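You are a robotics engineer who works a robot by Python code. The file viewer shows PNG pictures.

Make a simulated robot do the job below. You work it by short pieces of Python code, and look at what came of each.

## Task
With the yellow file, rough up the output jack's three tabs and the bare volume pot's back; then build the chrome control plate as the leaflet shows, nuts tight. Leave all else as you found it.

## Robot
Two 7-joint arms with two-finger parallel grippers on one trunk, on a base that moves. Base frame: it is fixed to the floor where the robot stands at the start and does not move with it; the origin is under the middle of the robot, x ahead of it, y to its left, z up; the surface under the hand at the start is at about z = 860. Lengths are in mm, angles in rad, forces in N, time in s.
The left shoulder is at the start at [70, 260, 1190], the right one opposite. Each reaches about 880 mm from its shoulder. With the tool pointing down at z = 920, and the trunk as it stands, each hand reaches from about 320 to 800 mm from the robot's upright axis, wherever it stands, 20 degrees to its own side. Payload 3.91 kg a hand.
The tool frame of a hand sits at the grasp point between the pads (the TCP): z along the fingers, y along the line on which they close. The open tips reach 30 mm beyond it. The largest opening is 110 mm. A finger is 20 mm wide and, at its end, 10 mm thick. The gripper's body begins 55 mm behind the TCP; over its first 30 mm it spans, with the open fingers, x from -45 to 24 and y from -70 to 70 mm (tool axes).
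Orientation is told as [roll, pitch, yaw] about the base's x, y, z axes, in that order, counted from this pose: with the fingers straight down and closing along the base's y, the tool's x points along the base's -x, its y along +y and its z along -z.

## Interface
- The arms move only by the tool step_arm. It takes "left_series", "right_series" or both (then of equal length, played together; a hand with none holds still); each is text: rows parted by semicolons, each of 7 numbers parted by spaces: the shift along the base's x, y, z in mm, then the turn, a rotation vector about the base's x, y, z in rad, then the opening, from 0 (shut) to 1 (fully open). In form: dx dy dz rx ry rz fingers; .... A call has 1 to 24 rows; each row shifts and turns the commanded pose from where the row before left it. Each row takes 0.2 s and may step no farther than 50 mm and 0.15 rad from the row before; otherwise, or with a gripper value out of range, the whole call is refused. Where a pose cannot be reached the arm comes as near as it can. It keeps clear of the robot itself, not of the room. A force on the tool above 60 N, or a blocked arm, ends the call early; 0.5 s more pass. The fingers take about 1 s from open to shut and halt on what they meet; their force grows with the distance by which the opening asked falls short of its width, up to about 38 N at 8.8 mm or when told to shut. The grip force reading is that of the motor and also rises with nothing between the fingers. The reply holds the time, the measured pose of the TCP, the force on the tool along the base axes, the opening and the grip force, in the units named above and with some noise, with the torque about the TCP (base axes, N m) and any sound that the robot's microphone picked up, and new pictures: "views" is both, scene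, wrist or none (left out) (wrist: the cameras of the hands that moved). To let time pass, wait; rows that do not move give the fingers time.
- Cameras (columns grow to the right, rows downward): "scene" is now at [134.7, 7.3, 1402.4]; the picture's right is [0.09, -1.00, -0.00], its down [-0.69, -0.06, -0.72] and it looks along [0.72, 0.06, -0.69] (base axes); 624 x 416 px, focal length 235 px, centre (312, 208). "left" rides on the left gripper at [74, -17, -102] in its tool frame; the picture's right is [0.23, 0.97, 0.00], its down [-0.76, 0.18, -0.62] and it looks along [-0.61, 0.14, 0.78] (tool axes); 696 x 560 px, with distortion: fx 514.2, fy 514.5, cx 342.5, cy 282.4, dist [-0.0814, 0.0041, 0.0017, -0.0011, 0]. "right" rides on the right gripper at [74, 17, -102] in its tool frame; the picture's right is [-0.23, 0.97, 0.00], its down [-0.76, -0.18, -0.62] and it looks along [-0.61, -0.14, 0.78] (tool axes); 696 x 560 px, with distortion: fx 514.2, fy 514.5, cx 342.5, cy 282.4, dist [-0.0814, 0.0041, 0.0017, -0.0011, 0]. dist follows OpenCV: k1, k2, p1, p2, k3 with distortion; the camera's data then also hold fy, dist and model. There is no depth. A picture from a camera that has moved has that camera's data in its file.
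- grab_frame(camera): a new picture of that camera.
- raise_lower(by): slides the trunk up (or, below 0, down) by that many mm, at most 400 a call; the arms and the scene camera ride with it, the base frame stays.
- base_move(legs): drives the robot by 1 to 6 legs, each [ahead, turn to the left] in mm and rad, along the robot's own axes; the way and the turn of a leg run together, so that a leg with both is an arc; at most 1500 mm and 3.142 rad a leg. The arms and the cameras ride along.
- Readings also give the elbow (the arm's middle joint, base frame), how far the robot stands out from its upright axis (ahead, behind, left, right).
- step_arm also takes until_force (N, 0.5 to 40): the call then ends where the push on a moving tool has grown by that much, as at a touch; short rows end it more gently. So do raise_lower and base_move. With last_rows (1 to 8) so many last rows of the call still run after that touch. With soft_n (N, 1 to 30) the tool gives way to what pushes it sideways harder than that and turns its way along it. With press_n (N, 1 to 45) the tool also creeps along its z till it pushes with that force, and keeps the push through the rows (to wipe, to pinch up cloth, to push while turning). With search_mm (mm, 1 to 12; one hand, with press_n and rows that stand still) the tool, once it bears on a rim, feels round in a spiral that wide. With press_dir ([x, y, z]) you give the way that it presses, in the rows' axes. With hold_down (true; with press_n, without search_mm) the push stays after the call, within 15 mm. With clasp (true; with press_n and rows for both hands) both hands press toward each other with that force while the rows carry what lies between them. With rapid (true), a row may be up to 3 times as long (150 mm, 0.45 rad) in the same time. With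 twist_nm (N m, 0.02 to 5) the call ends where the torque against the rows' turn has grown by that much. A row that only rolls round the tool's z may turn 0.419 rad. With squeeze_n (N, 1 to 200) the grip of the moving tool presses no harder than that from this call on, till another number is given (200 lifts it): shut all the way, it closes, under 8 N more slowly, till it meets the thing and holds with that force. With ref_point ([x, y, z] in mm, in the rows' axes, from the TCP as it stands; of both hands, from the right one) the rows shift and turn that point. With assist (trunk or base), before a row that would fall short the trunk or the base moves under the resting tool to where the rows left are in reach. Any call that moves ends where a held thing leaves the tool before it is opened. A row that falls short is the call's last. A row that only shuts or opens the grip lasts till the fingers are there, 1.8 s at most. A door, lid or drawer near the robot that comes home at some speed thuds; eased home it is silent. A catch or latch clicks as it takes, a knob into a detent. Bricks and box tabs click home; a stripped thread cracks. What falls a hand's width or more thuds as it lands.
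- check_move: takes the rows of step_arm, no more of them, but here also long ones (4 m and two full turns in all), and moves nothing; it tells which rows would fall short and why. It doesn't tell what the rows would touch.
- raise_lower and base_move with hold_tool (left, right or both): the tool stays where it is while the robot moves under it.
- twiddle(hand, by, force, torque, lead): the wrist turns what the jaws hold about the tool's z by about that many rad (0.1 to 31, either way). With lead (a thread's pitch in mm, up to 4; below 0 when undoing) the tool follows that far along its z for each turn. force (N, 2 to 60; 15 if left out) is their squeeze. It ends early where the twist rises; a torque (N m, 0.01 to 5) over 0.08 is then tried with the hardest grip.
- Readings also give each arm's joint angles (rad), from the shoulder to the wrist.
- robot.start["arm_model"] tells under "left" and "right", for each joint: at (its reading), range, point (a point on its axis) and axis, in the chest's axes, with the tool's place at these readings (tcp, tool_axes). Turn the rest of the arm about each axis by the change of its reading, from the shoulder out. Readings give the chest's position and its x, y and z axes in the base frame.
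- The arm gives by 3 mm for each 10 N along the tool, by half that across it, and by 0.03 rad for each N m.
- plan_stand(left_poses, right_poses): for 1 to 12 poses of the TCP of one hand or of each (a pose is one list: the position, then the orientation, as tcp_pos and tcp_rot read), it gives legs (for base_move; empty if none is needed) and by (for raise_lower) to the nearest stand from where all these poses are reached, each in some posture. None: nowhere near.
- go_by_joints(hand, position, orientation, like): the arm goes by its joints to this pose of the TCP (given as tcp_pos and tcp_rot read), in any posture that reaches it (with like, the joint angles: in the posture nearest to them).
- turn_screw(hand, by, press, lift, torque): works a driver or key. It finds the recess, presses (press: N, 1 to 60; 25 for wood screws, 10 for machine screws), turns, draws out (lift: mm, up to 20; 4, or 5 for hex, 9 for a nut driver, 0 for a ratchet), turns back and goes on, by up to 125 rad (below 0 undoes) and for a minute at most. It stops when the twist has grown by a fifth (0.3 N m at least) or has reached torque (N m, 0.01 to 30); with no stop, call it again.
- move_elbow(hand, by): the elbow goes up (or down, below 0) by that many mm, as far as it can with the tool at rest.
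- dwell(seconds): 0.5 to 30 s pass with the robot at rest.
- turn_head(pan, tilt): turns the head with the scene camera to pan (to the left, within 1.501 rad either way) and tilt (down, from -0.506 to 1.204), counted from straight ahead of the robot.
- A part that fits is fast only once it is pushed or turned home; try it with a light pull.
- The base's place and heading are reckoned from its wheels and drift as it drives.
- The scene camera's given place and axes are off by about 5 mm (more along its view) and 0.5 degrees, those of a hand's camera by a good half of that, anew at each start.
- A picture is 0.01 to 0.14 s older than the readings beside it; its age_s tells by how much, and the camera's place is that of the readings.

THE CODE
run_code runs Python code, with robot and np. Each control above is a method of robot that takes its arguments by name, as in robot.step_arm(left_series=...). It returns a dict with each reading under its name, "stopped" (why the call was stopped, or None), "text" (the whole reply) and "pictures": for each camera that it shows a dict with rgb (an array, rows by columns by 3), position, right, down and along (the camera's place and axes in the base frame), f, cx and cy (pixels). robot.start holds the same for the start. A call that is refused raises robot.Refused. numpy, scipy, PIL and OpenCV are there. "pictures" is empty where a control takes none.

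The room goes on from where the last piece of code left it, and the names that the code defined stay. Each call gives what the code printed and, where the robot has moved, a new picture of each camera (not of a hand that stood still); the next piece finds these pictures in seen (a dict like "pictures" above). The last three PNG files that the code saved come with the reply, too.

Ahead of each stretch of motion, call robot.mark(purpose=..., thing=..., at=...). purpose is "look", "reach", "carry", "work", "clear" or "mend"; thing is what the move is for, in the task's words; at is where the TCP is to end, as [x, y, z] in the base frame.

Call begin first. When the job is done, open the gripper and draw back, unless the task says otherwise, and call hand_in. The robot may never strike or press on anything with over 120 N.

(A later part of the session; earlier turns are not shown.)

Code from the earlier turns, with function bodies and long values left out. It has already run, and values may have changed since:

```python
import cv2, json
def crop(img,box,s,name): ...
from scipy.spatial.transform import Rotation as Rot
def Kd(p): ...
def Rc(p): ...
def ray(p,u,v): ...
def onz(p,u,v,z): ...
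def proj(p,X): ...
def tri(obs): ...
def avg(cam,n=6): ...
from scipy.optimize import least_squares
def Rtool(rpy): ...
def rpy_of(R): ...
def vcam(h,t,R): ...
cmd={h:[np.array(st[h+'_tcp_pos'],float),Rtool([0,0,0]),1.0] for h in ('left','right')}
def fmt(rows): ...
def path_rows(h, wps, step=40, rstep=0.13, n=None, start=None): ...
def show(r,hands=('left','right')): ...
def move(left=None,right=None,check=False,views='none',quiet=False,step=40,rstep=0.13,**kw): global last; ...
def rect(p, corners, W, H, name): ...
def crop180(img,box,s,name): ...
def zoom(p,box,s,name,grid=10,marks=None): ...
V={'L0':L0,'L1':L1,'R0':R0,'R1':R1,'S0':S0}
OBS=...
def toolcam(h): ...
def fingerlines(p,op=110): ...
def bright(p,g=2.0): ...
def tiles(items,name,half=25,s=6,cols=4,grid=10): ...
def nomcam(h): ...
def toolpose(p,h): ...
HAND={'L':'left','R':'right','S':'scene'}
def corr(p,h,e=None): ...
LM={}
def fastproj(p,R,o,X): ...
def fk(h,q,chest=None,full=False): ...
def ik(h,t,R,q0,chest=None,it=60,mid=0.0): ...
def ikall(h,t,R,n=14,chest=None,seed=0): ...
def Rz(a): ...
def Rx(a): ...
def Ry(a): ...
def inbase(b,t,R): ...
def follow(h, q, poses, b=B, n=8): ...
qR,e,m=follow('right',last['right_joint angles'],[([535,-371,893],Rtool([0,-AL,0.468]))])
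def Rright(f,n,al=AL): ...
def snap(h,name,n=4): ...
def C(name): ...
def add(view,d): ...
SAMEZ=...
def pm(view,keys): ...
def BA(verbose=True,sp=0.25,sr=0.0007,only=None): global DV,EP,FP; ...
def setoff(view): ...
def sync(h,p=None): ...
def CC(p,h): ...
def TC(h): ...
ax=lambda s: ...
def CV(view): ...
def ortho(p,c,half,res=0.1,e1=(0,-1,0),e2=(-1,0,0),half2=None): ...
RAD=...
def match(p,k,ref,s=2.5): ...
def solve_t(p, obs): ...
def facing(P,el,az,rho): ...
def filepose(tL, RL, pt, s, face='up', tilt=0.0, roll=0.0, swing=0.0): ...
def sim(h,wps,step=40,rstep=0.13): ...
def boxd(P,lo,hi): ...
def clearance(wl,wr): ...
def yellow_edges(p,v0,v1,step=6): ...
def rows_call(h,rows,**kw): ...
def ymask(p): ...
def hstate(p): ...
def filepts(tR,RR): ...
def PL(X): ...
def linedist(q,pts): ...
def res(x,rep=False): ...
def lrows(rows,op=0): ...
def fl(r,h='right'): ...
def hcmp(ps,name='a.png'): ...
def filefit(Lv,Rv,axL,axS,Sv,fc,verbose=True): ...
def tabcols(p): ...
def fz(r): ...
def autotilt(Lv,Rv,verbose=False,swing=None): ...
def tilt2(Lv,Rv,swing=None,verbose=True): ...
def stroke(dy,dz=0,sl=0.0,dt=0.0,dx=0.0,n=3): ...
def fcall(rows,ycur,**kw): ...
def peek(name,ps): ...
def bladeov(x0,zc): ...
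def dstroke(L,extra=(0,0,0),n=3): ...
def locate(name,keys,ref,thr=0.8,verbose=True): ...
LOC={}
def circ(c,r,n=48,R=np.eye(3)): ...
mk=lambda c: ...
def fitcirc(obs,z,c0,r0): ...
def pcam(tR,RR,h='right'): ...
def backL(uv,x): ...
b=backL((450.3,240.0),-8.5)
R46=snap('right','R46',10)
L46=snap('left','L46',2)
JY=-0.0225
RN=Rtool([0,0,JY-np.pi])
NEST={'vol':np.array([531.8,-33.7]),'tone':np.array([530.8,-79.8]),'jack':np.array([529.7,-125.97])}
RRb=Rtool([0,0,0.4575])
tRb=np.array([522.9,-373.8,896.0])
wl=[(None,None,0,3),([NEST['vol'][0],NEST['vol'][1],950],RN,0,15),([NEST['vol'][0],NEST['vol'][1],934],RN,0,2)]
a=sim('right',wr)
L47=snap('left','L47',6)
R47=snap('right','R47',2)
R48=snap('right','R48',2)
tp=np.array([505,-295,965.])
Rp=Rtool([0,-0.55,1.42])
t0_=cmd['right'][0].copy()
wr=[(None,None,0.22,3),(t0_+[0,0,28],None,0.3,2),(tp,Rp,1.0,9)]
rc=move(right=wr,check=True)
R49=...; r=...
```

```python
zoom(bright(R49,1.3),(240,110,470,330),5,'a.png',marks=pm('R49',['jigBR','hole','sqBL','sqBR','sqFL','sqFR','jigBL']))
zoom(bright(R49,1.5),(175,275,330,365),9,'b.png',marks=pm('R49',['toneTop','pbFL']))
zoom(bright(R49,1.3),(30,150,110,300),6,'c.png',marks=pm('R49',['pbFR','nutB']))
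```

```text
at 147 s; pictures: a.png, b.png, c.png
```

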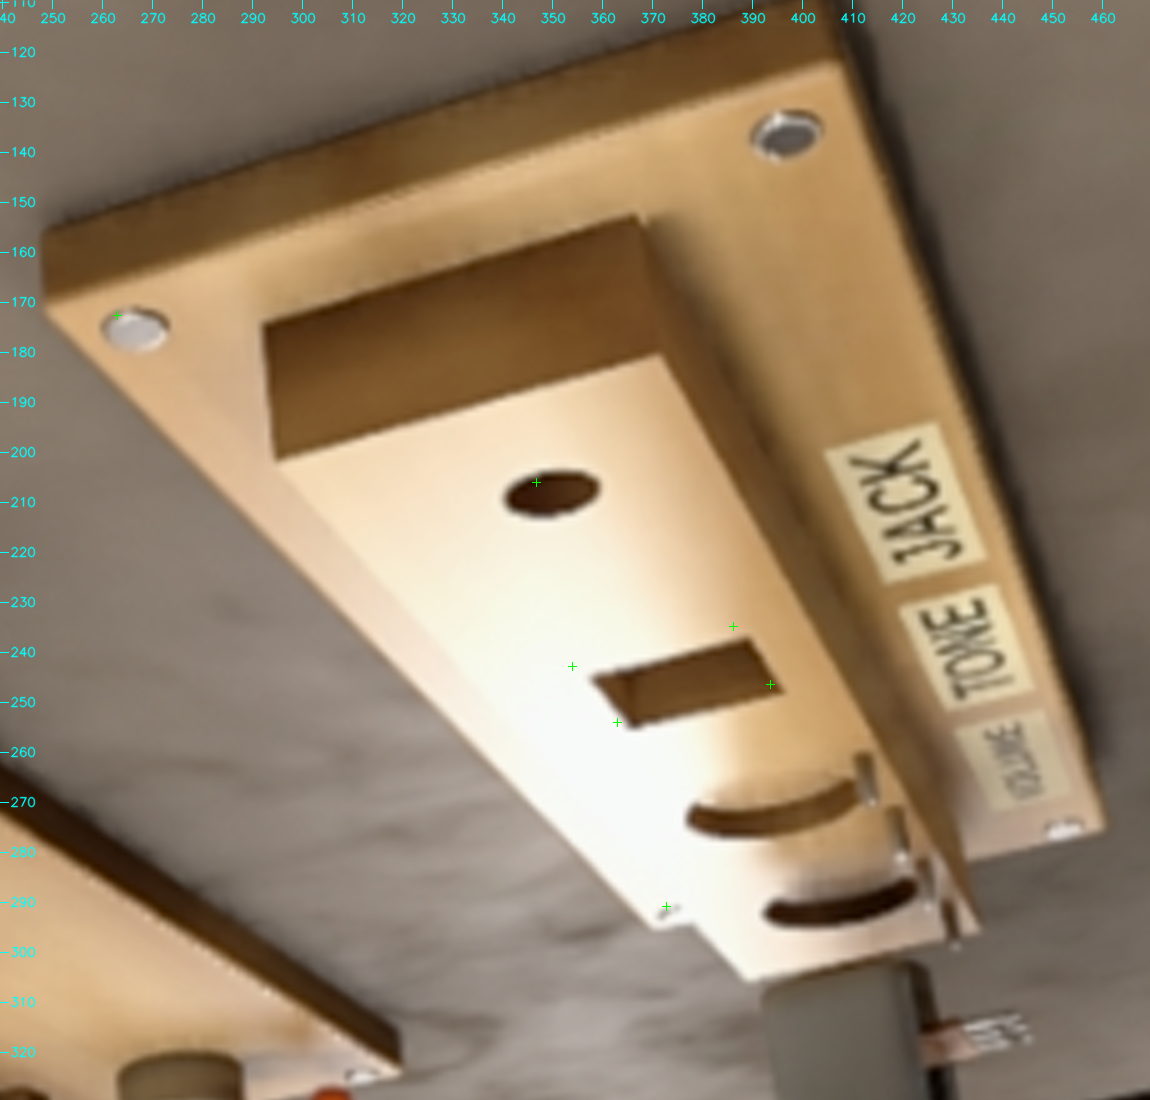

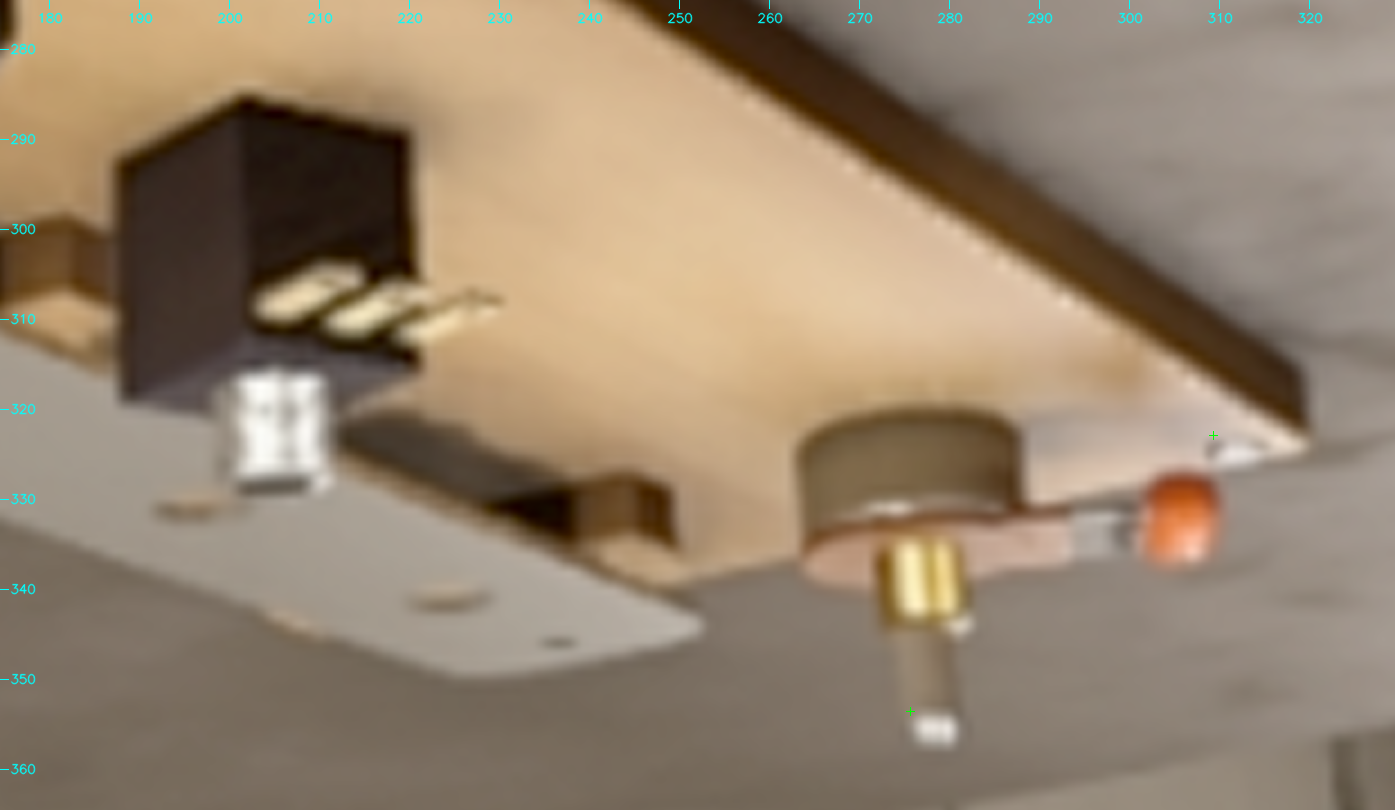

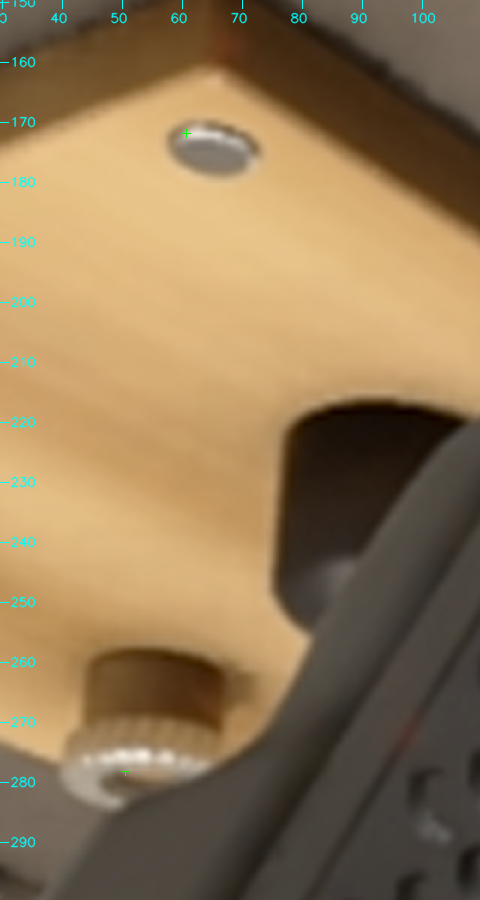

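```python
add('L47',dict(jigBL=(250.0,28.0),jigFL=(227.9,211.2),sqBL=(583.0,197.4),sqBR=(630.8,209.0),sqFL=(556.0,244.4),sqFR=(601.7,254.2),blkBL=(256.0,83.3)))
add('R49',dict(jigBR=(266.5,175.8),jigFR=(396.8,136.8),hole=(349.8,208.3),sqBR=(357.7,245.0),sqFR=(389.7,237.0),sqFL=(396.8,248.0),sqBL=(366.0,255.5),pbFR=(65.2,174.8),toneTop=(278.3,356.0),pbFL=(311.8,325.0),jigFL=(452.2,275.8),blkBL=(389.0,305.7),blkBR=(294.8,202.2),blkFR=(371.8,180.3)))
add('R0',dict(blkBR=(508.3,86.8),blkFR=(505.6,21.8)));add('R6',dict(blkBR=(279.5,75.0)))
add('L38',dict(pbFL=(71.8,76.0),toneTop=(155.3,85.2),toneW1=(155.3,117.5),toneW2=(114.7,68.5)))
OBS['toneW1']['L38']=(155.3,117.5);OBS['toneW2']['L38']=(114.7,68.5)
for k in ('plR','plRs','nutA','pegA'):
    p=C('L38'); d,sc=match(p,k,'L3',s=3.5); OBS[k]['L38']=tuple(proj(p,LM[k]+d)[0])
SAMEZ[1]+=['blkBL','blkBR','blkFR']; SAMEZ[7]+=['jigFL','jigFR']
BA(sp=0.55,sr=0.0012,only=['L47','R49','L38'])
```

```text
pbFL [645.82  50.63 870.82] L0(0.2 -0.1) L1(0.1 -0.0) L38(0.1 -0.0) R49(0.0 -0.0) S6(0.5 -0.4)
toneTop [670.93  22.06 901.67] L0(-0.2 0.2) L1(0.4 0.1) L38(0.0 0.1) R49(-0.1 -0.4)
toneW1 [652.98  21.06 882.75] L0(-0.2 -0.2) L1(0.4 0.1) L38(0.1 -0.0)
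toneW2 [660.77  36.86 882.69] L0(-0.2 -0.2) L1(-0.3 0.0) L38(-0.2 -0.1)
jigBR [ 560.91 -206.47  870.47] L1(-0.1 0.2) R0(-0.2 0.2) R3(0.1 -0.0) R49(0.1 -0.5) R6(0.5 0.0) S6(0.0 -0.2)
hole [ 528.48 -180.12  886.05] L1(-0.0 0.2) L6(-0.3 -0.1) R0(-0.1 0.1) R49(0.4 -0.1) R6(-0.0 0.2) S6(0.2 0.2)
sqBR [ 539.42 -135.64  886.09] L1(-0.0 -0.2) L47(-0.1 0.0) L6(0.1 -0.0) R0(0.2 -0.0) R49(-0.5 -0.1) R6(-0.1 -0.1)
sqBL [ 539.79 -116.69  886.07] L1(0.1 -0.2) L47(-0.2 0.0) L6(0.2 0.0) R0(-0.1 0.0) R49(0.1 0.4) R6(-0.3 0.1)
pbFR [ 638.6  -255.63  870.8 ] L2(-0.0 -0.0) R0(0.1 0.0) R49(-0.0 -0.0) S6(-0.1 -0.2)
nutA [ 702.27 -142.12  874.6 ] L1(0.0 0.1) L2(-0.2 0.2) L3(-0.2 0.1) L38(-0.1 -0.1)
pegA [ 717.18 -144.26  880.64] L1(0.4 -0.6) L2(0.2 0.0) L3(0.3 0.3) L38(0.0 0.0)
plR [718.88 -80.32 880.45] L1(0.2 -0.1) L2(-0.0 0.2) L3(-0.1 0.1) L38(0.1 0.1)
plRs [ 718.18 -103.25  880.48] L1(0.1 -0.1) L2(-0.1 0.0) L3(0.1 0.0) L38(-0.1 -0.0)
jigBL [565.62  -0.07 870.48] L1(0.1 0.2) L3(0.2 0.0) L47(-0.0 0.1) S6(-0.4 0.3)
sqFL [ 519.97 -116.41  886.02] L47(0.2 0.0) L6(-0.3 -0.0) R0(-0.1 -0.0) R49(0.1 0.3)
sqFR [ 519.63 -135.24  886.06] L47(0.0 -0.1) L6(0.0 0.1) R0(0.2 -0.1) R49(-0.1 -0.2)
jigFL [499.73   1.64 870.48] L47(0.0 -0.0) R49(0.1 -0.0)
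blkBL [554.57  -5.24 886.05] L47(-0.0 0.0) R49(-0.1 0.1)
jigFR [ 495.15 -204.94  870.48] R49(-0.0 -0.0)
blkBR [ 550.17 -200.46  886.06] R0(-0.1 -0.2) R49(-0.4 0.2) R6(0.0 -0.2)
blkFR [ 511.   -199.97  886.05] R0(-0.1 0.0) R49(0.0 0.1)
w,zt,bo [ 9.75  29.946  0.806] ep [-0.123  0.286  0.248  0.002]
view dev {'L0': [-0.0, 0.04, 0.13], 'L1': [-0.29, 0.12, -0.61], 'L2': [-0.01, -0.18, -1.02], 'L3': [0.24, -0.09, 0.55], 'L38': [0.15, -0.43, 0.28], 'L47': [-0.57, 0.52, 0.67], 'L6': [-0.42, 0.04, -0.08], 'R0': [0.21, 0.34, -0.23], 'R1': [0.09, -0.04, -0.04], 'R3': [-0.21, 0.35, -0.06], 'R49': [-1.35, -0.51, -0.24], 'R6': [0.23, 0.16, 0.97], 'S6': [0.02, -0.0, 0.01]}
left [-0.517  0.813  0.295] [-0.226 -0.126  0.036] sd [0.142 0.405 0.489] [0.069 0.053 0.046]
right [ 3.6   -0.014  6.235] [0.076 0.028 0.113] sd [0.162 0.396 0.484] [0.064 0.06  0.048]
cost 49.928106147157244 n 276
at 147 s; pictures: none, as the robot has not moved
```

```python
def truetool(view):
    h=HAND[view[0]]; p=CV(view); tc=TC(h); R=Rc(p)@Rc(tc).T; return np.array(p['position'])-R@np.array(tc['position']),R
tcl=TC('left'); Rcl,ocl=Rc(tcl),np.array(tcl['position'])
def edgefit(p,c,r,z,a0,a1,sign=0,R=np.eye(3),w=1.0,n=40,fixr=False):
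    # fit a circle in the plane z to the strongest radial edge near the guess (angles in degrees)
    g=cv2.GaussianBlur(p['rgb'].astype(np.float32),(0,0),0.6); c=np.array(c,float); Rp,op=Rc(p),np.array(p['position'])
    for it in range(3):
        an=np.radians(np.linspace(a0,a1,n)); rr=np.arange(-w,w+1e-6,0.05); P=[]
        for a in an:
            X=np.c_[c[0]+(r+rr)*np.cos(a),c[1]+(r+rr)*np.sin(a),np.full(len(rr),z)]
            q=fastproj(p,Rp,op,X).astype(np.float32); v=cv2.remap(g,q[None,:,0],q[None,:,1],cv2.INTER_CUBIC)[0]
            d=cv2.GaussianBlur(np.gradient(v,axis=0),(1,0),0,sigmaY=2.5) if False else np.array([np.convolve(np.gradient(v[:,k]),np.hanning(9),'same') for k in range(3)]).T
            s=np.linalg.norm(d,axis=1) if sign==0 else sign*d.sum(1); P.append(X[np.argmax(s),:2])
        P=np.array(P)
        f=least_squares(lambda x:(np.linalg.norm(P-x[:2],axis=1)-(r if fixr else x[2]))/0.08,np.r_[c[:2],r],loss='cauchy'); c=f.x[:2]; r=r if fixr else f.x[2]; w=max(0.5,w*0.6)
    return c,r,np.median(np.abs(f.fun))*0.08
p=CV('L47'); t47,R47_=truetool('L47'); print(t47,rpy_of(R47_))
print('tone nest',edgefit(p,NEST['tone'],12.4,886.05,-170,170))
print('vol nest',edgefit(p,NEST['vol'],12.4,886.05,-65,65),edgefit(p,NEST['vol'],12.4,886.05,-65,65,fixr=True))
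tl_=dict(tcl); tl_['rgb']=L47['rgb']
print('pot wafer',edgefit(tl_,[0,0],12,21.6,-60,60,fixr=True),'can bottom',edgefit(tl_,[0,0],12,33.5,-60,60,fixr=True))
print('shaft',edgefit(tl_,[0,0],3,3.3,0,350))
mkp=lambda c:[PL(circ([c[0],c[1],z],r)) for z,r in((21.7,12),(33.6,12),(2.7,2.0),(3.6,3),(13.7,4.75))]
zoom(bright(L47,1.3),(285,120,410,290),7,'a.png',marks=mkp([0,0])+[proj(p,circ(np.r_[NEST['vol'],886.05],12.4))]+[PL([[-15.9,-8.95,21.7],[-15.9,8.95,21.7]])])
```

```text
[532.063 -36.211 934.004] [ 0.002 -0.002  3.118]
tone nest (array([530.682, -79.886]), np.float64(12.377051043047064), np.float64(0.0660556188122916))
vol nest (array([531.762, -33.847]), np.float64(12.304877416411987), np.float64(0.048345372943037646)) (array([531.649, -33.813]), 12.4, np.float64(0.056376627653894396))
pot wafer (array([ 0.665, -0.099]), 12, np.float64(0.04056161267252367)) can bottom (array([ 0.082, -0.046]), 12, np.float64(0.048688105968892614))
shaft (array([-0.347, -0.083]), np.float64(2.040267689957881), np.float64(0.09450508036156169))
at 147 s; pictures: a.png
```

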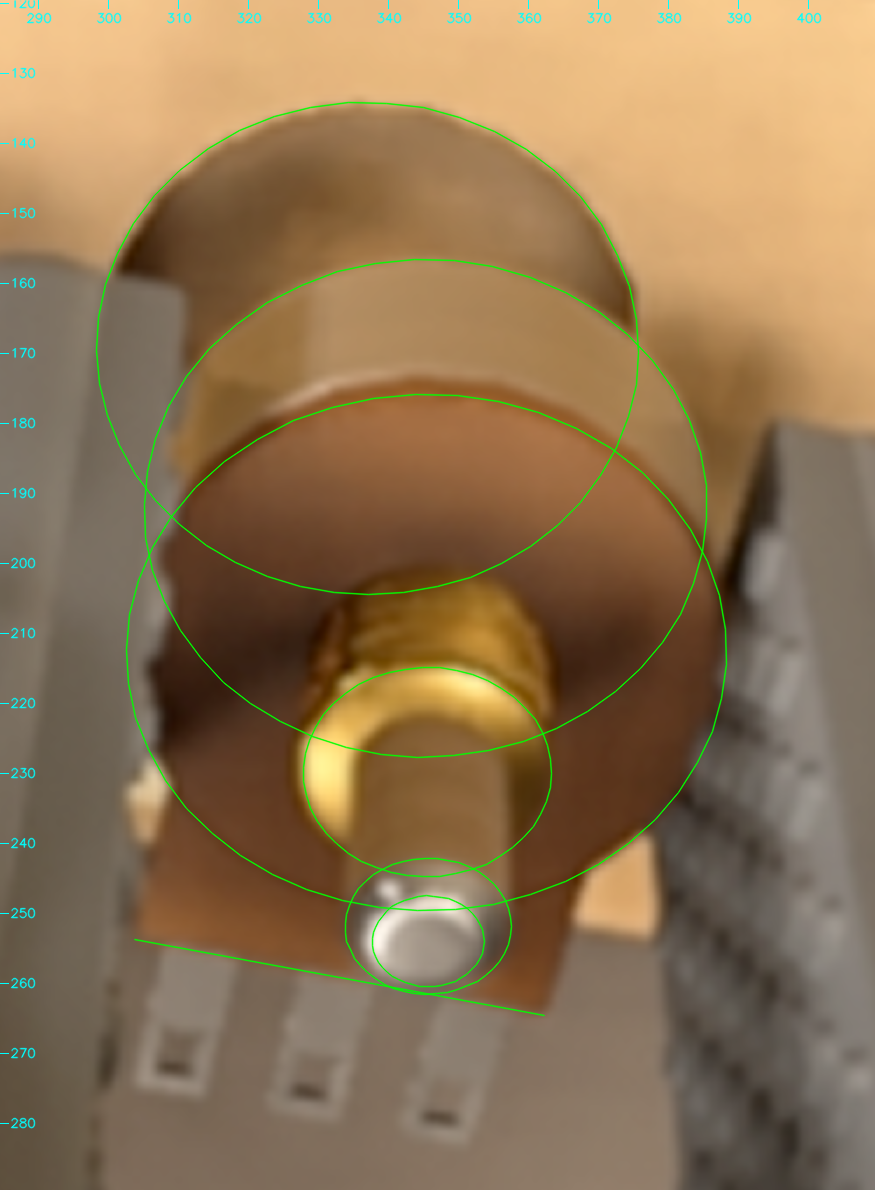

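```python
NEST['vol']=np.array([531.7,-33.83]);NEST['tone']=np.array([530.68,-79.89]);NEST['jack']=np.mean([LM[k][:2] for k in('sqBL','sqBR','sqFL','sqFR')],0); print(NEST)
RAD.update(jigFL=4,jigFR=4,blkBL=3,sqFL=2.5,sqFR=2.5,sqBL=2.5,sqBR=2.5)
cmd['left'][0],cmd['left'][1]=t47,R47_
robot.mark(purpose='carry',thing='volume pot into the VOLUME nest',at=[531.7,-33.8,916.2])
r=move(left=[([*NEST['vol'],925],RN,0,2),([*NEST['vol'],922.2],RN,0,1),(None,None,0,2)])
L48=snap('left','L48')
t,R,obs=locate('L48',['jigBL','jigFL','blkBL','sqBL','sqBR','sqFL','sqFR'],'L47')
print('tone nest',edgefit(LOC['L48'],NEST['tone'],12.4,886.05,-170,170),'err',t[:2]-NEST['vol'])
```

```text
{'vol': array([531.7 , -33.83]), 'tone': array([530.68, -79.89]), 'jack': array([ 529.703, -125.992])}
t 148.0 stopped: None
  left pos [532.1, -33.8, 920.8] rot [0.001, -0.005, 3.116] F [0.5, -0.2, 0.3] T [0.01, -0.01, 0.03] open 22.8 gf 37.7 q [1.939, 0.059, -2.084, 2.105, -0.967, 0.087, 0.579]
  * left_mean force [-0.3, -0.59, -0.2]
  * right_mean force [0.35, 0.08, 0.49]
  * left joints allow a turn about the tool's z of [3.665, -2.443]
L48 tool [531.923 -33.295 921.381] [ 0.003 -0.005  3.117]
jigBL [0.1 0.5] 0.96; jigFL [0.4 0.6] 0.86; blkBL [0.2 0.6] 1.0; sqBL [-0.   1.2] 1.0; sqBR [-0.   1.3] 1.0; sqFL [0.1 1.2] 1.0; sqFR [0.1 1.3] 1.0; 
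 L48 shift [ 0.24 -0.68  0.74] rot [ 0.5 -0.1  1.6] res 0.2 tool [532.1  -34.   922.14] [ 0.002 -0.004  3.118]
tone nest (array([530.683, -79.914]), np.float64(12.36619191299354), np.float64(0.07364597169529485)) err [ 0.398 -0.166]
at 148 s; pictures: scene, left
```

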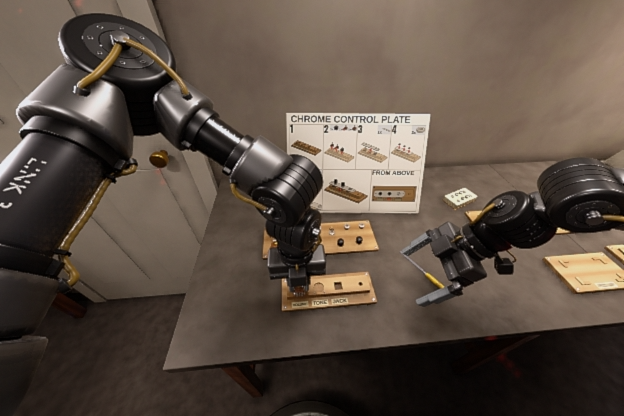

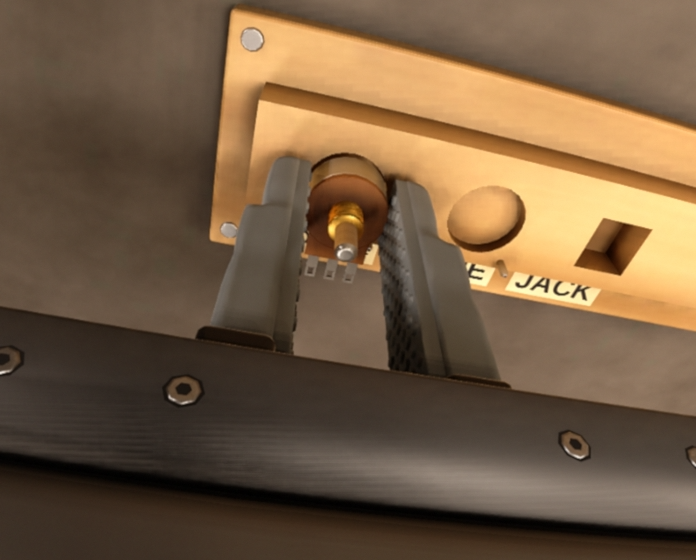

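```python
r=rows_call('left',[[-0.4,0.15,-1.0,0,0,0,0]]+[[0,0,-1.0,0,0,0,0]]*8,until_force=5)
L49=snap('left','L49')
t,R,obs=locate('L49',['jigBL','blkBL','sqBL','sqBR','sqFL','sqFR'],'L47',verbose=False)
```

```text
t 150.3 stopped: stopped in row 9 (left hand): the force on the tool changed by as much as was asked; the commanded pose now lies on the row's line, as far along as the tool got
  left pos [531.2, -34.2, 916.8] rot [0.001, -0.005, 3.116] F [-0.4, -0.9, 1.1] T [0.03, -0.02, 0.02] open 22.8 gf 37.8 q [1.927, 0.058, -2.089, 2.103, -0.969, 0.075, 0.578]
  * left joints allow a turn about the tool's z of [3.665, -2.443]
  * stopped in row 9 (left hand) the force on the tool changed by as much as was asked; the commanded pose now lies on the row's line, as far along as the tool got
L49 tool [530.755 -33.003 916.759] [ 0.002 -0.004  3.117]

 L49 shift [ 1.1  -0.54  0.08] rot [ 0.4 -0.2  1.1] res 0.2 tool [531.79 -33.56 916.85] [ 0.002 -0.004  3.119]
at 150 s; pictures: scene, left
```

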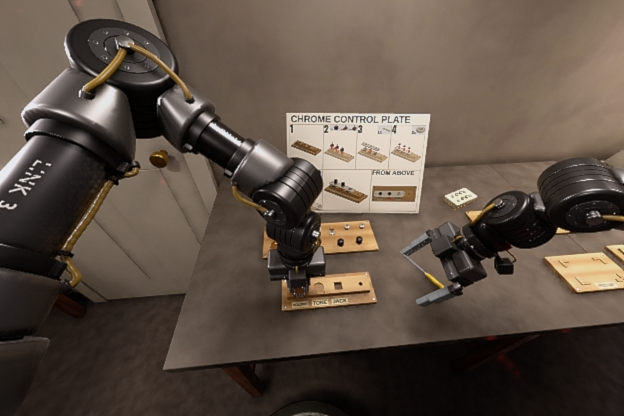

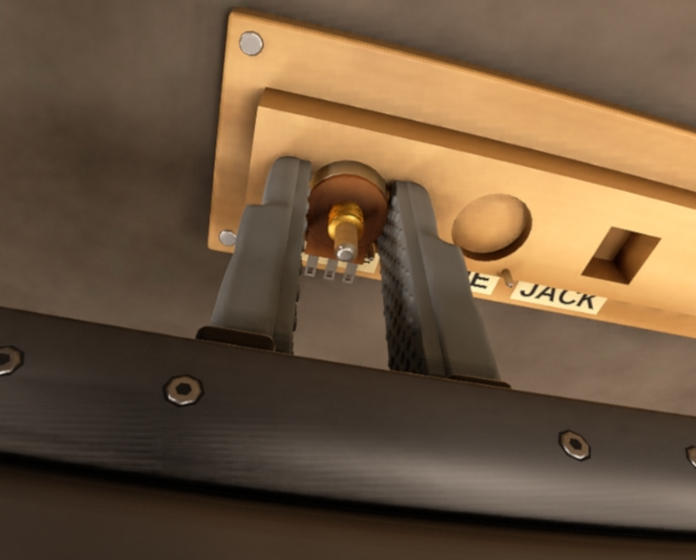

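```python
tc_=np.array([670.95,22.06]); RT=Rtool([0,0,-0.457-np.pi])
robot.mark(purpose='reach',thing='tone pot with the capacitor',at=[671,22,904.5])
r=move(left=[(None,None,0.29,3),(t+[0,0,20],None,0.3,1),(t+[6,2,37],None,0.31,1),([*(tc_-[10,4]),948],RT,0.32,5),([*tc_,928],RT,0.32,2),(None,None,0.32,1)])
L50=snap('left','L50');R50=snap('right','R50')
```

```text
t 153.1 stopped: None
  left pos [671.8, 22.0, 926.9] rot [0.003, -0.001, 2.682] F [-0.5, -1.0, -0.9] T [0.02, 0.01, 0.01] open 34.5 gf 0.0 q [1.937, 0.243, -2.208, 1.761, -0.972, 0.253, -0.353]
  * left joints allow a turn about the tool's z of [2.793, -3.491]
L50 tool [672.684  23.835 926.813] [ 0.004 -0.001  2.682]
R50 tool [ 504.376 -296.284  964.256] [-0.003 -0.552  1.424]
at 153 s; pictures: scene, left
```

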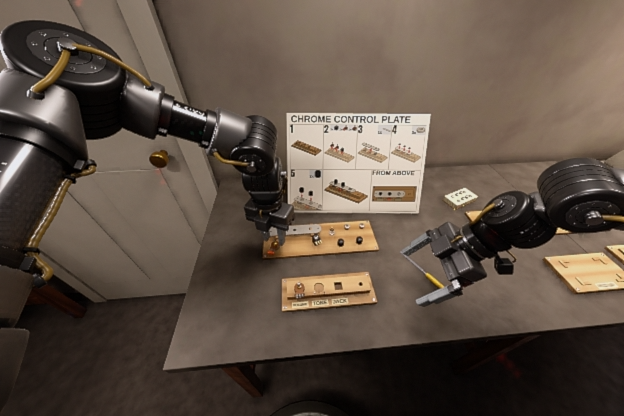

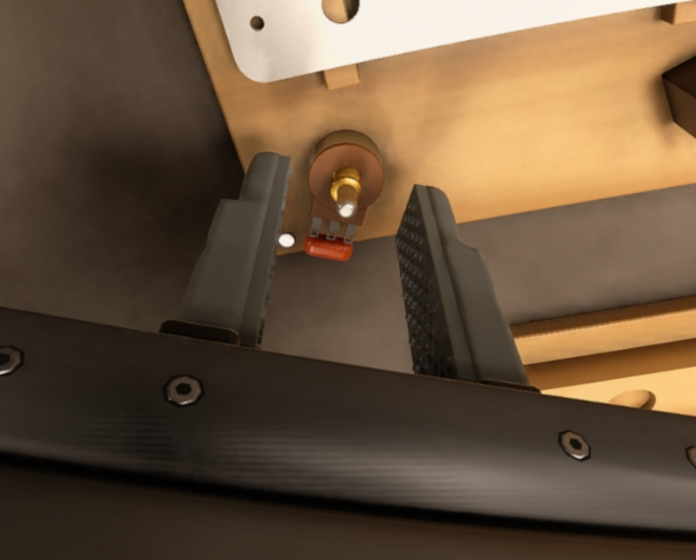

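```python
import inspect
print(cmd)
from PIL import Image
Image.fromarray(V['L50']['rgb']).save('a.png')
```

```text
{'left': [array([670.95,  22.06, 928.  ]), array([[ 0.897, -0.441,  0.   ],
       [-0.441, -0.897,  0.   ],
       [ 0.   ,  0.   , -1.   ]]), 0.32], 'right': [array([ 505., -295.,  965.]), array([[-0.128, -0.989,  0.079],
       [-0.843,  0.15 ,  0.517],
       [-0.523,  0.   , -0.853]]), 1.0]}
at 153 s; pictures: a.png
```

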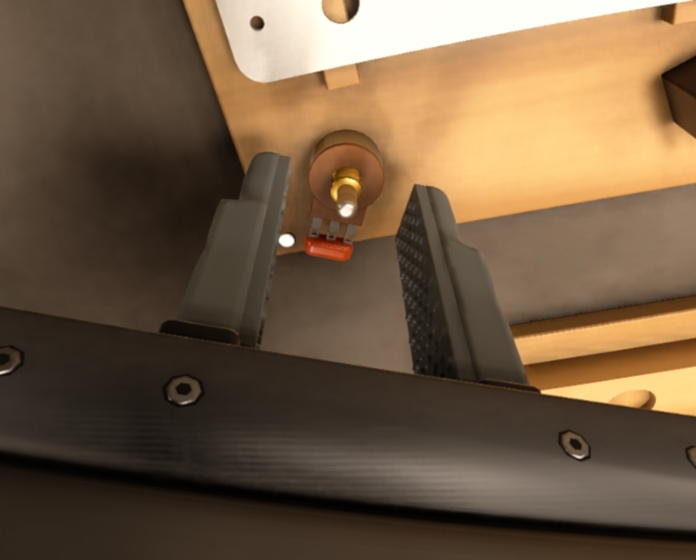

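```python
p=C('L50'); t,R=toolpose(V['L50'],'left'); print(t,rpy_of(R))
for a0,a1 in ((-120,100),(-100,80)):
    print(edgefit(p,[670.95,22.06,882.8],12,882.8,a0,a1,w=1.5), edgefit(p,[670.95,22.06,882.8],12,882.8,a0,a1,w=1.5,fixr=True))
zoom(p,(280,110,420,270),6,'a.png',marks=[proj(p,circ([670.95,22.06,882.8],12)),proj(p,circ([670.95,22.06,870],12)),proj(p,circ([670.95,22.06,901.7],3)),proj(p,circ([670.95,22.06,890.8],4.75))])
print(LM.keys())
```

```text
[672.684  23.835 926.813] [ 0.004 -0.001  2.681]
(array([671.942,  23.684]), np.float64(11.644761049626249), np.float64(0.04964766977866297)) (array([671.531,  23.65 ]), 12, np.float64(0.14818239593651938))
(array([672.006,  23.695]), np.float64(11.596141175989883), np.float64(0.05298569048140056)) (array([671.483,  23.582]), 12, np.float64(0.09441978898452241))
dict_keys(['pbFL', 'pbBL', 'volTop', 'toneTop', 'plMid', 'volW1', 'volW2', 'toneW1', 'toneW2', 'jigBR', 'hole', 'sqBR', 'sqBL', 'pbBR', 'nutC', 'nutB', 'pbFR', 'nutA', 'pegA', 'plR', 'plRs', 'jA', 'jB', 'jC', 'jD', 'jTop', 'jt1', 'jt2', 'jt3', 'plL', 'plLs', 'jigBL', 'fT1', 'fT2', 'fH1', 'fH2', 'sqFL', 'sqFR', 'jigFL', 'blkBL', 'jigFR', 'blkBR', 'blkFR'])
at 153 s; pictures: a.png
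```

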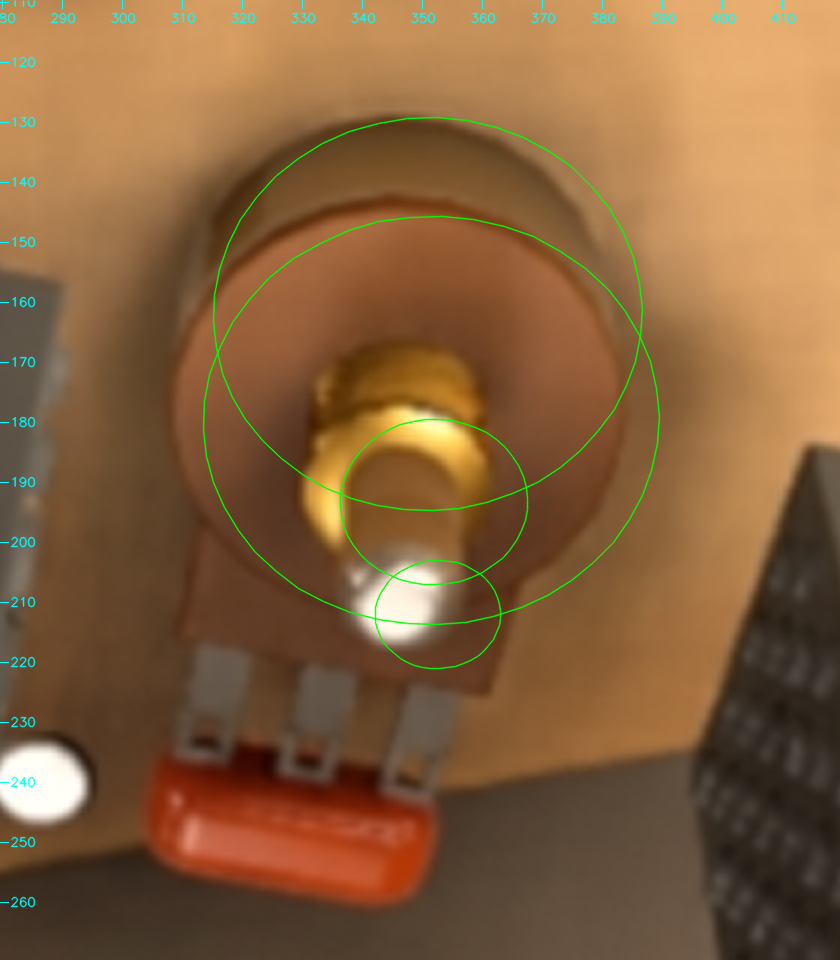

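```python
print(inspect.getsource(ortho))
for uv in [(310,216),(361,225),(312,198),(366,207)]:
    print(onz(p,uv,882.8))
for uv in [(313,235),(331,238),(348,241)]: print(onz(p,uv,882.8))
a=onz(p,(310,216),882.8); b=onz(p,(361.5,225),882.8); d=b-a; print(np.arctan2(d[1],d[0])+np.pi/2, np.linalg.norm(d))
m=(a+b)/2; d=np.array([671.6,23.6])-m[:2]; print(np.arctan2(d[1],d[0]))
Image.fromarray(ortho(p,[668,24,882.8],28)).save('a.png')
```

```text
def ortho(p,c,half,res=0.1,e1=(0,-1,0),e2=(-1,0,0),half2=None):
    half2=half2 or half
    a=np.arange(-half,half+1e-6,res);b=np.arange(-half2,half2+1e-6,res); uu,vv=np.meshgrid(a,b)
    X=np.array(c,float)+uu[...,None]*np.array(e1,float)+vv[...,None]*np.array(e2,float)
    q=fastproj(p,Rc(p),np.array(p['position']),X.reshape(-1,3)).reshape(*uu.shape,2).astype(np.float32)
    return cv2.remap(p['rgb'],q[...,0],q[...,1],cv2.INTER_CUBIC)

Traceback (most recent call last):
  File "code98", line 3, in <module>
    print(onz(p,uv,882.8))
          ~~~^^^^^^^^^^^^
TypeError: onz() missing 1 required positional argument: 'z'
at 153 s; pictures: none, as the robot has not moved
```

```python
a=onz(p,310,216,882.8); b=onz(p,361.5,225,882.8); d=b-a; print(a,b,np.arctan2(d[1],d[0])+np.pi/2, np.linalg.norm(d))
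m=(a+b)/2; d=np.array([671.6,23.6])-m[:2]; print(np.arctan2(d[1],d[0]))
Image.fromarray(ortho(p,[668,24,882.8],28)).save('a.png')
```

```text
[661.544  38.245 882.8  ] [654.149  22.386 882.8  ] -0.43636794950400803 17.498202028113756
-0.45423279150774104
at 153 s; pictures: a.png
```

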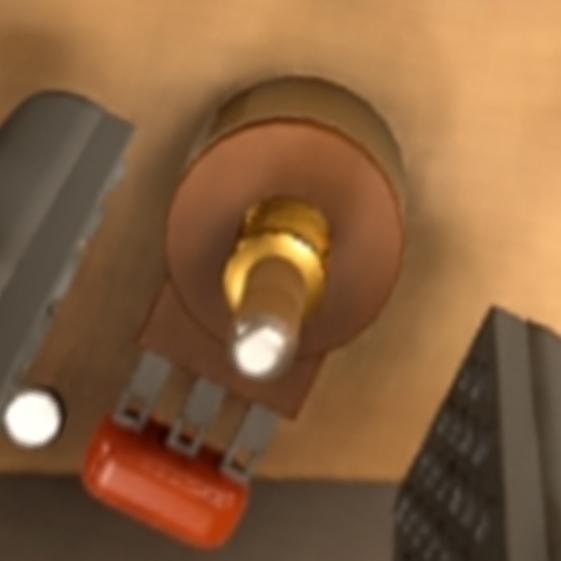

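```python
X=onz(p,286,240,870); print(X)
print(list(V.keys()))
ims=[]
for n in ('L2','L1','L48','L49'):
    if n in V:
        q=CV(n); uv=proj(q,X-[1.0,1.6,0])[0]; print(n,uv)
        if 0<uv[0]<696 and 0<uv[1]<560: ims.append(zoom(q,(uv[0]-50,uv[1]-50,uv[0]+50,uv[1]+50),4,None,marks=[uv]))
Image.fromarray(np.hstack(ims)).save('a.png')
```

```text
[646.167  52.432 870.   ]
['L0', 'L1', 'R0', 'R1', 'S0', 'S1', 'L2', 'R2', 'L3', 'R3', 'L4', 'R4', 'L5', 'R5', 'L6', 'R6', 'S6', 'R7', 'R8', 'R9', 'R10', 'S10', 'R11', 'S11', 'L12', 'R12', 'S12', 'L13', 'L14', 'R14', 'L15', 'R15', 'S15', 'L16', 'R16', 'L17', 'R17', 'S17', 'L18', 'R18', 'L19', 'R19', 'L20', 'R20', 'L21', 'R21', 'L22', 'R22', 'L23', 'R23', 'L24', 'R24', 'S24', 'L25', 'R25', 'L26', 'R26', 'L27', 'R27', 'L28', 'R28', 'L29', 'R29', 'L30', 'R30', 'L31', 'R31', 'L32', 'L33', 'L34', 'R34', 'L35', 'R35', 'L36', 'R36', 'L37', 'L38', 'L39', 'L40', 'L41', 'R41', 'L42', 'R42', 'S42', 'L43', 'R43', 'L44', 'L45', 'R45', 'R46', 'L46', 'L47', 'R47', 'R48', 'R49', 'L48', 'L49', 'L50', 'R50']
L2 [800.368 -51.636]
L1 [495.363 227.589]
L48 [  63.958 -360.845]
L49 [  57.305 -373.322]
at 153 s; pictures: a.png
```

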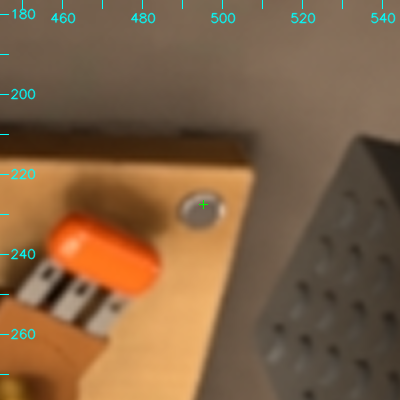

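```python
robot.mark(purpose='reach',thing='tone pot',at=[671,22,904.5])
cmd['left'][0]=np.array([672.4,23.6,927.0])
r=move(left=[([671.5,23.5,904.5],None,None,3),(None,None,None,2)])
r=move(left=[(None,None,0.0)])
pL=snap('left','L51'); pR=snap('right','R51')
```

```text
t 154.2 stopped: None
  left pos [669.0, 21.6, 905.2] rot [0.003, 0.001, 2.682] F [0.3, -0.1, -0.1] T [0.02, 0.01, 0.01] open 34.5 gf 0.0 q [1.892, 0.237, -2.218, 1.752, -0.956, 0.211, -0.354]
  * left_mean force [0.07, 0.05, 0.09]
  * right_mean force [0.23, -0.15, 0.12]
  * left joints allow a turn about the tool's z of [2.793, -3.491]
t 155.0 stopped: None
  left pos [669.1, 21.3, 904.9] rot [0.003, 0.001, 2.682] F [0.2, 0.2, -1.2] T [-0.03, 0.0, 0.03] open 22.8 gf 37.9 q [1.89, 0.237, -2.218, 1.752, -0.956, 0.211, -0.354]
  * left_mean force [0.03, -0.03, 0.18]
  * right_mean force [0.09, 0.19, 0.11]
  * left joints allow a turn about the tool's z of [2.793, -3.491]
L51 tool [670.467  24.403 903.88 ] [ 0.003 -0.     2.68 ]
R51 tool [ 503.979 -296.564  964.304] [-0.004 -0.552  1.424]
at 155 s; pictures: scene, left
```

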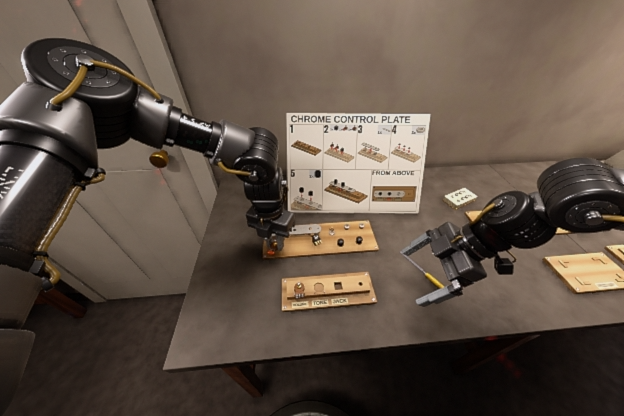

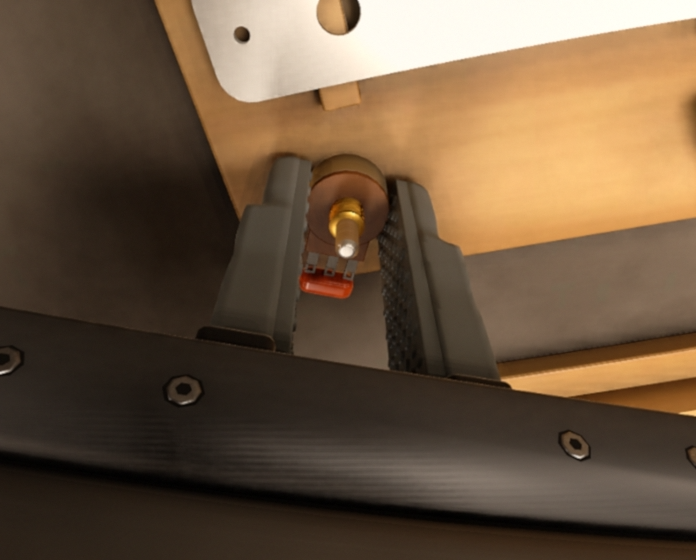

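```python
def vcam(name,t=(0,0,0),R=None):
    h=HAND[name[0]]; R=Rtool([0,0,-np.pi]) if R is None else R
    q=dict(pcam(np.array(t,float),R,h)); q['rgb']=V[name]['rgb']; return q
print(Rtool([0,0,-np.pi]))
q=vcam('L51')
for z in (-21.5,-22,-22.5):
    print(z,edgefit(q,[0,0,z],11.8,z,-70,70,w=1.5),edgefit(q,[0,0,z],11.8,z,-70,70,w=1.5,fixr=True))
zoom(q,(280,140,420,310),6,'a.png',marks=[proj(q,circ([0,0,-22],11.8)),proj(q,circ([0,0,-22-12.8],11.8)),proj(q,circ([0,0,-22+18.9],3)),proj(q,circ([0,0,-22+8],4.75))])
for n in ('L45','L46','L47','L48'):
    print(n,toolpose(V[n],'left')[0])
```

```text
[[ 1.  0.  0.]
 [ 0. -1.  0.]
 [ 0.  0. -1.]]
-21.5 (array([1.146, 0.067]), np.float64(11.73296752906337), np.float64(0.041768266089524)) (array([1.074, 0.035]), 11.8, np.float64(0.061525642161786465))
-22 (array([ 0.926, -0.013]), np.float64(11.721395947140977), np.float64(0.030533362066313074)) (array([ 0.83 , -0.038]), 11.8, np.float64(0.07039195933410625))
-22.5 (array([ 0.567, -0.078]), np.float64(11.823337762850937), np.float64(0.04552594336021709)) (array([ 0.592, -0.07 ]), 11.8, np.float64(0.037903930764131566))
L45 [ 621.638  -86.028 1075.843]
L46 [ 621.95   -86.036 1075.637]
L47 [533.039 -36.64  934.171]
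L48 [531.923 -33.295 921.381]
at 155 s; pictures: a.png
```

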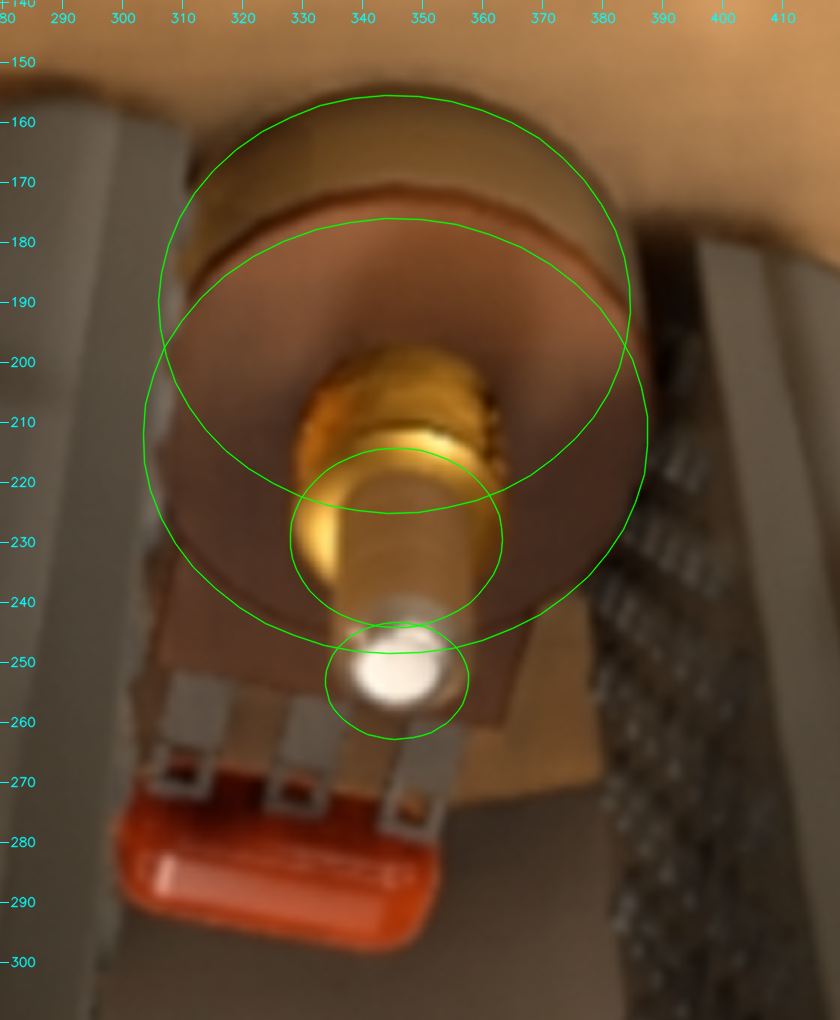

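```python
offP=np.array([0.8,0,0])
tgt=np.r_[NEST['tone'],0]-Rz(JY)@offP
robot.mark(purpose='carry',thing='tone pot',at=[tgt[0],tgt[1],917])
cmd['left'][0]=np.array([670.2,22.1,904.6]); cmd['left'][1]=Rtool([0.003,0,2.681])
r=move(left=[([668,20.5,930],None,None,1),([640,0,950],Rtool([0,0,2.80]),None,1),([545,-70,950],RN,None,3),([tgt[0],tgt[1],940],RN,None,1),([tgt[0],tgt[1],926],RN,None,1),(None,None,None,2)])
pL=snap('left','L52'); pR=snap('right','R52')
```

```text
t 157.4 stopped: None
  left pos [529.5, -79.8, 923.6] rot [-0.006, 0.004, 3.121] F [-0.3, 0.0, -0.2] T [0.0, 0.02, 0.01] open 22.8 gf 37.9 q [1.885, -0.03, -1.986, 1.977, -1.068, 0.127, 0.581]
  * left_mean force [0.19, -0.41, -0.32]
  * right_mean force [-0.17, 0.01, -0.16]
  * left joints allow a turn about the tool's z of [3.665, -2.443]
L52 tool [529.512 -79.782 925.955] [-0.005  0.004  3.12 ]
R52 tool [ 503.982 -296.664  964.207] [-0.004 -0.552  1.424]
at 157 s; pictures: scene, left
```

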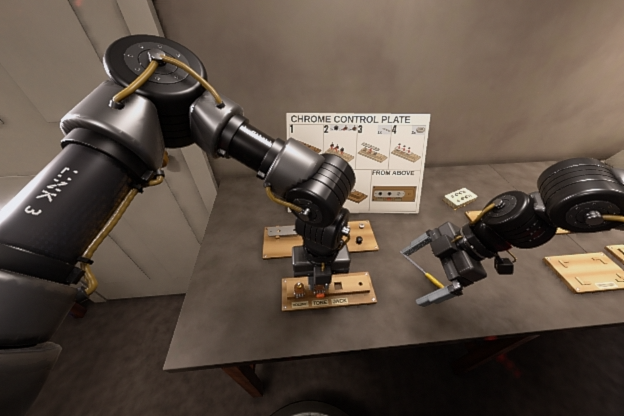

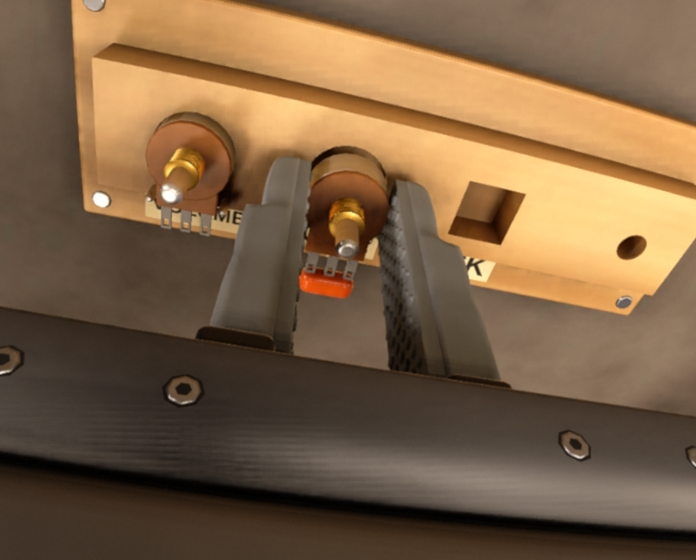

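```python
JK=['jigBL','jigFL','blkBL','sqBL','sqBR','sqFL','sqFR']
t2,R2,obs=locate('L52',JK,'L47')
q=LOC['L52']
print(edgefit(q,np.r_[NEST['tone'],886.05],12.4,886.05,-45,45,w=0.8,fixr=True))
print('pot at',t2+R2@np.array([0.8,0,22]), t2+R2@np.array([0.8,0,34.8]),NEST)
print('vol',edgefit(q,np.r_[NEST['vol'],894.8],11.8,894.8,-100,100,w=1.0), edgefit(q,np.r_[NEST['vol'],894.8],11.8,894.8,-100,100,w=1.0,fixr=True))
zoom(q,(130,90,430,320),3.5,'a.png',marks=[proj(q,circ(np.r_[NEST['tone'],886.05],12.4)),proj(q,circ(np.r_[NEST['vol'],894.8],11.8)),proj(q,circ(np.r_[NEST['vol'],913.7],3))])
```

```text
jigBL [ 3.4 -2.7] 0.23; jigFL [-1.2  0.8] 0.89; blkBL [-1.   1.1] 0.84; sqBL [-0.9 -0. ] 1.0; sqBR [-0.9 -0.2] 1.0; sqFL [-0.9 -0. ] 0.98; sqFR [-1.1 -0.2] 1.0; 
 L52 shift [ 0.39 -0.43 -1.22] rot [ 0.   0.6 -1.3] res 0.4 tool [529.93 -80.22 924.74] [-0.005  0.003  3.119]
(array([530.804, -80.013]), 12.4, np.float64(0.06069304786816865))
pot at [530.799 -80.125 902.74 ] [530.839 -80.061 889.94 ] {'vol': array([531.7 , -33.83]), 'tone': array([530.68, -79.89]), 'jack': array([ 529.703, -125.992])}
vol (array([532.575, -34.092]), np.float64(11.920209066761267), np.float64(0.06074820110958168)) (array([532.724, -34.056]), 11.8, np.float64(0.08171446296709739))
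at 157 s; pictures: a.png
```

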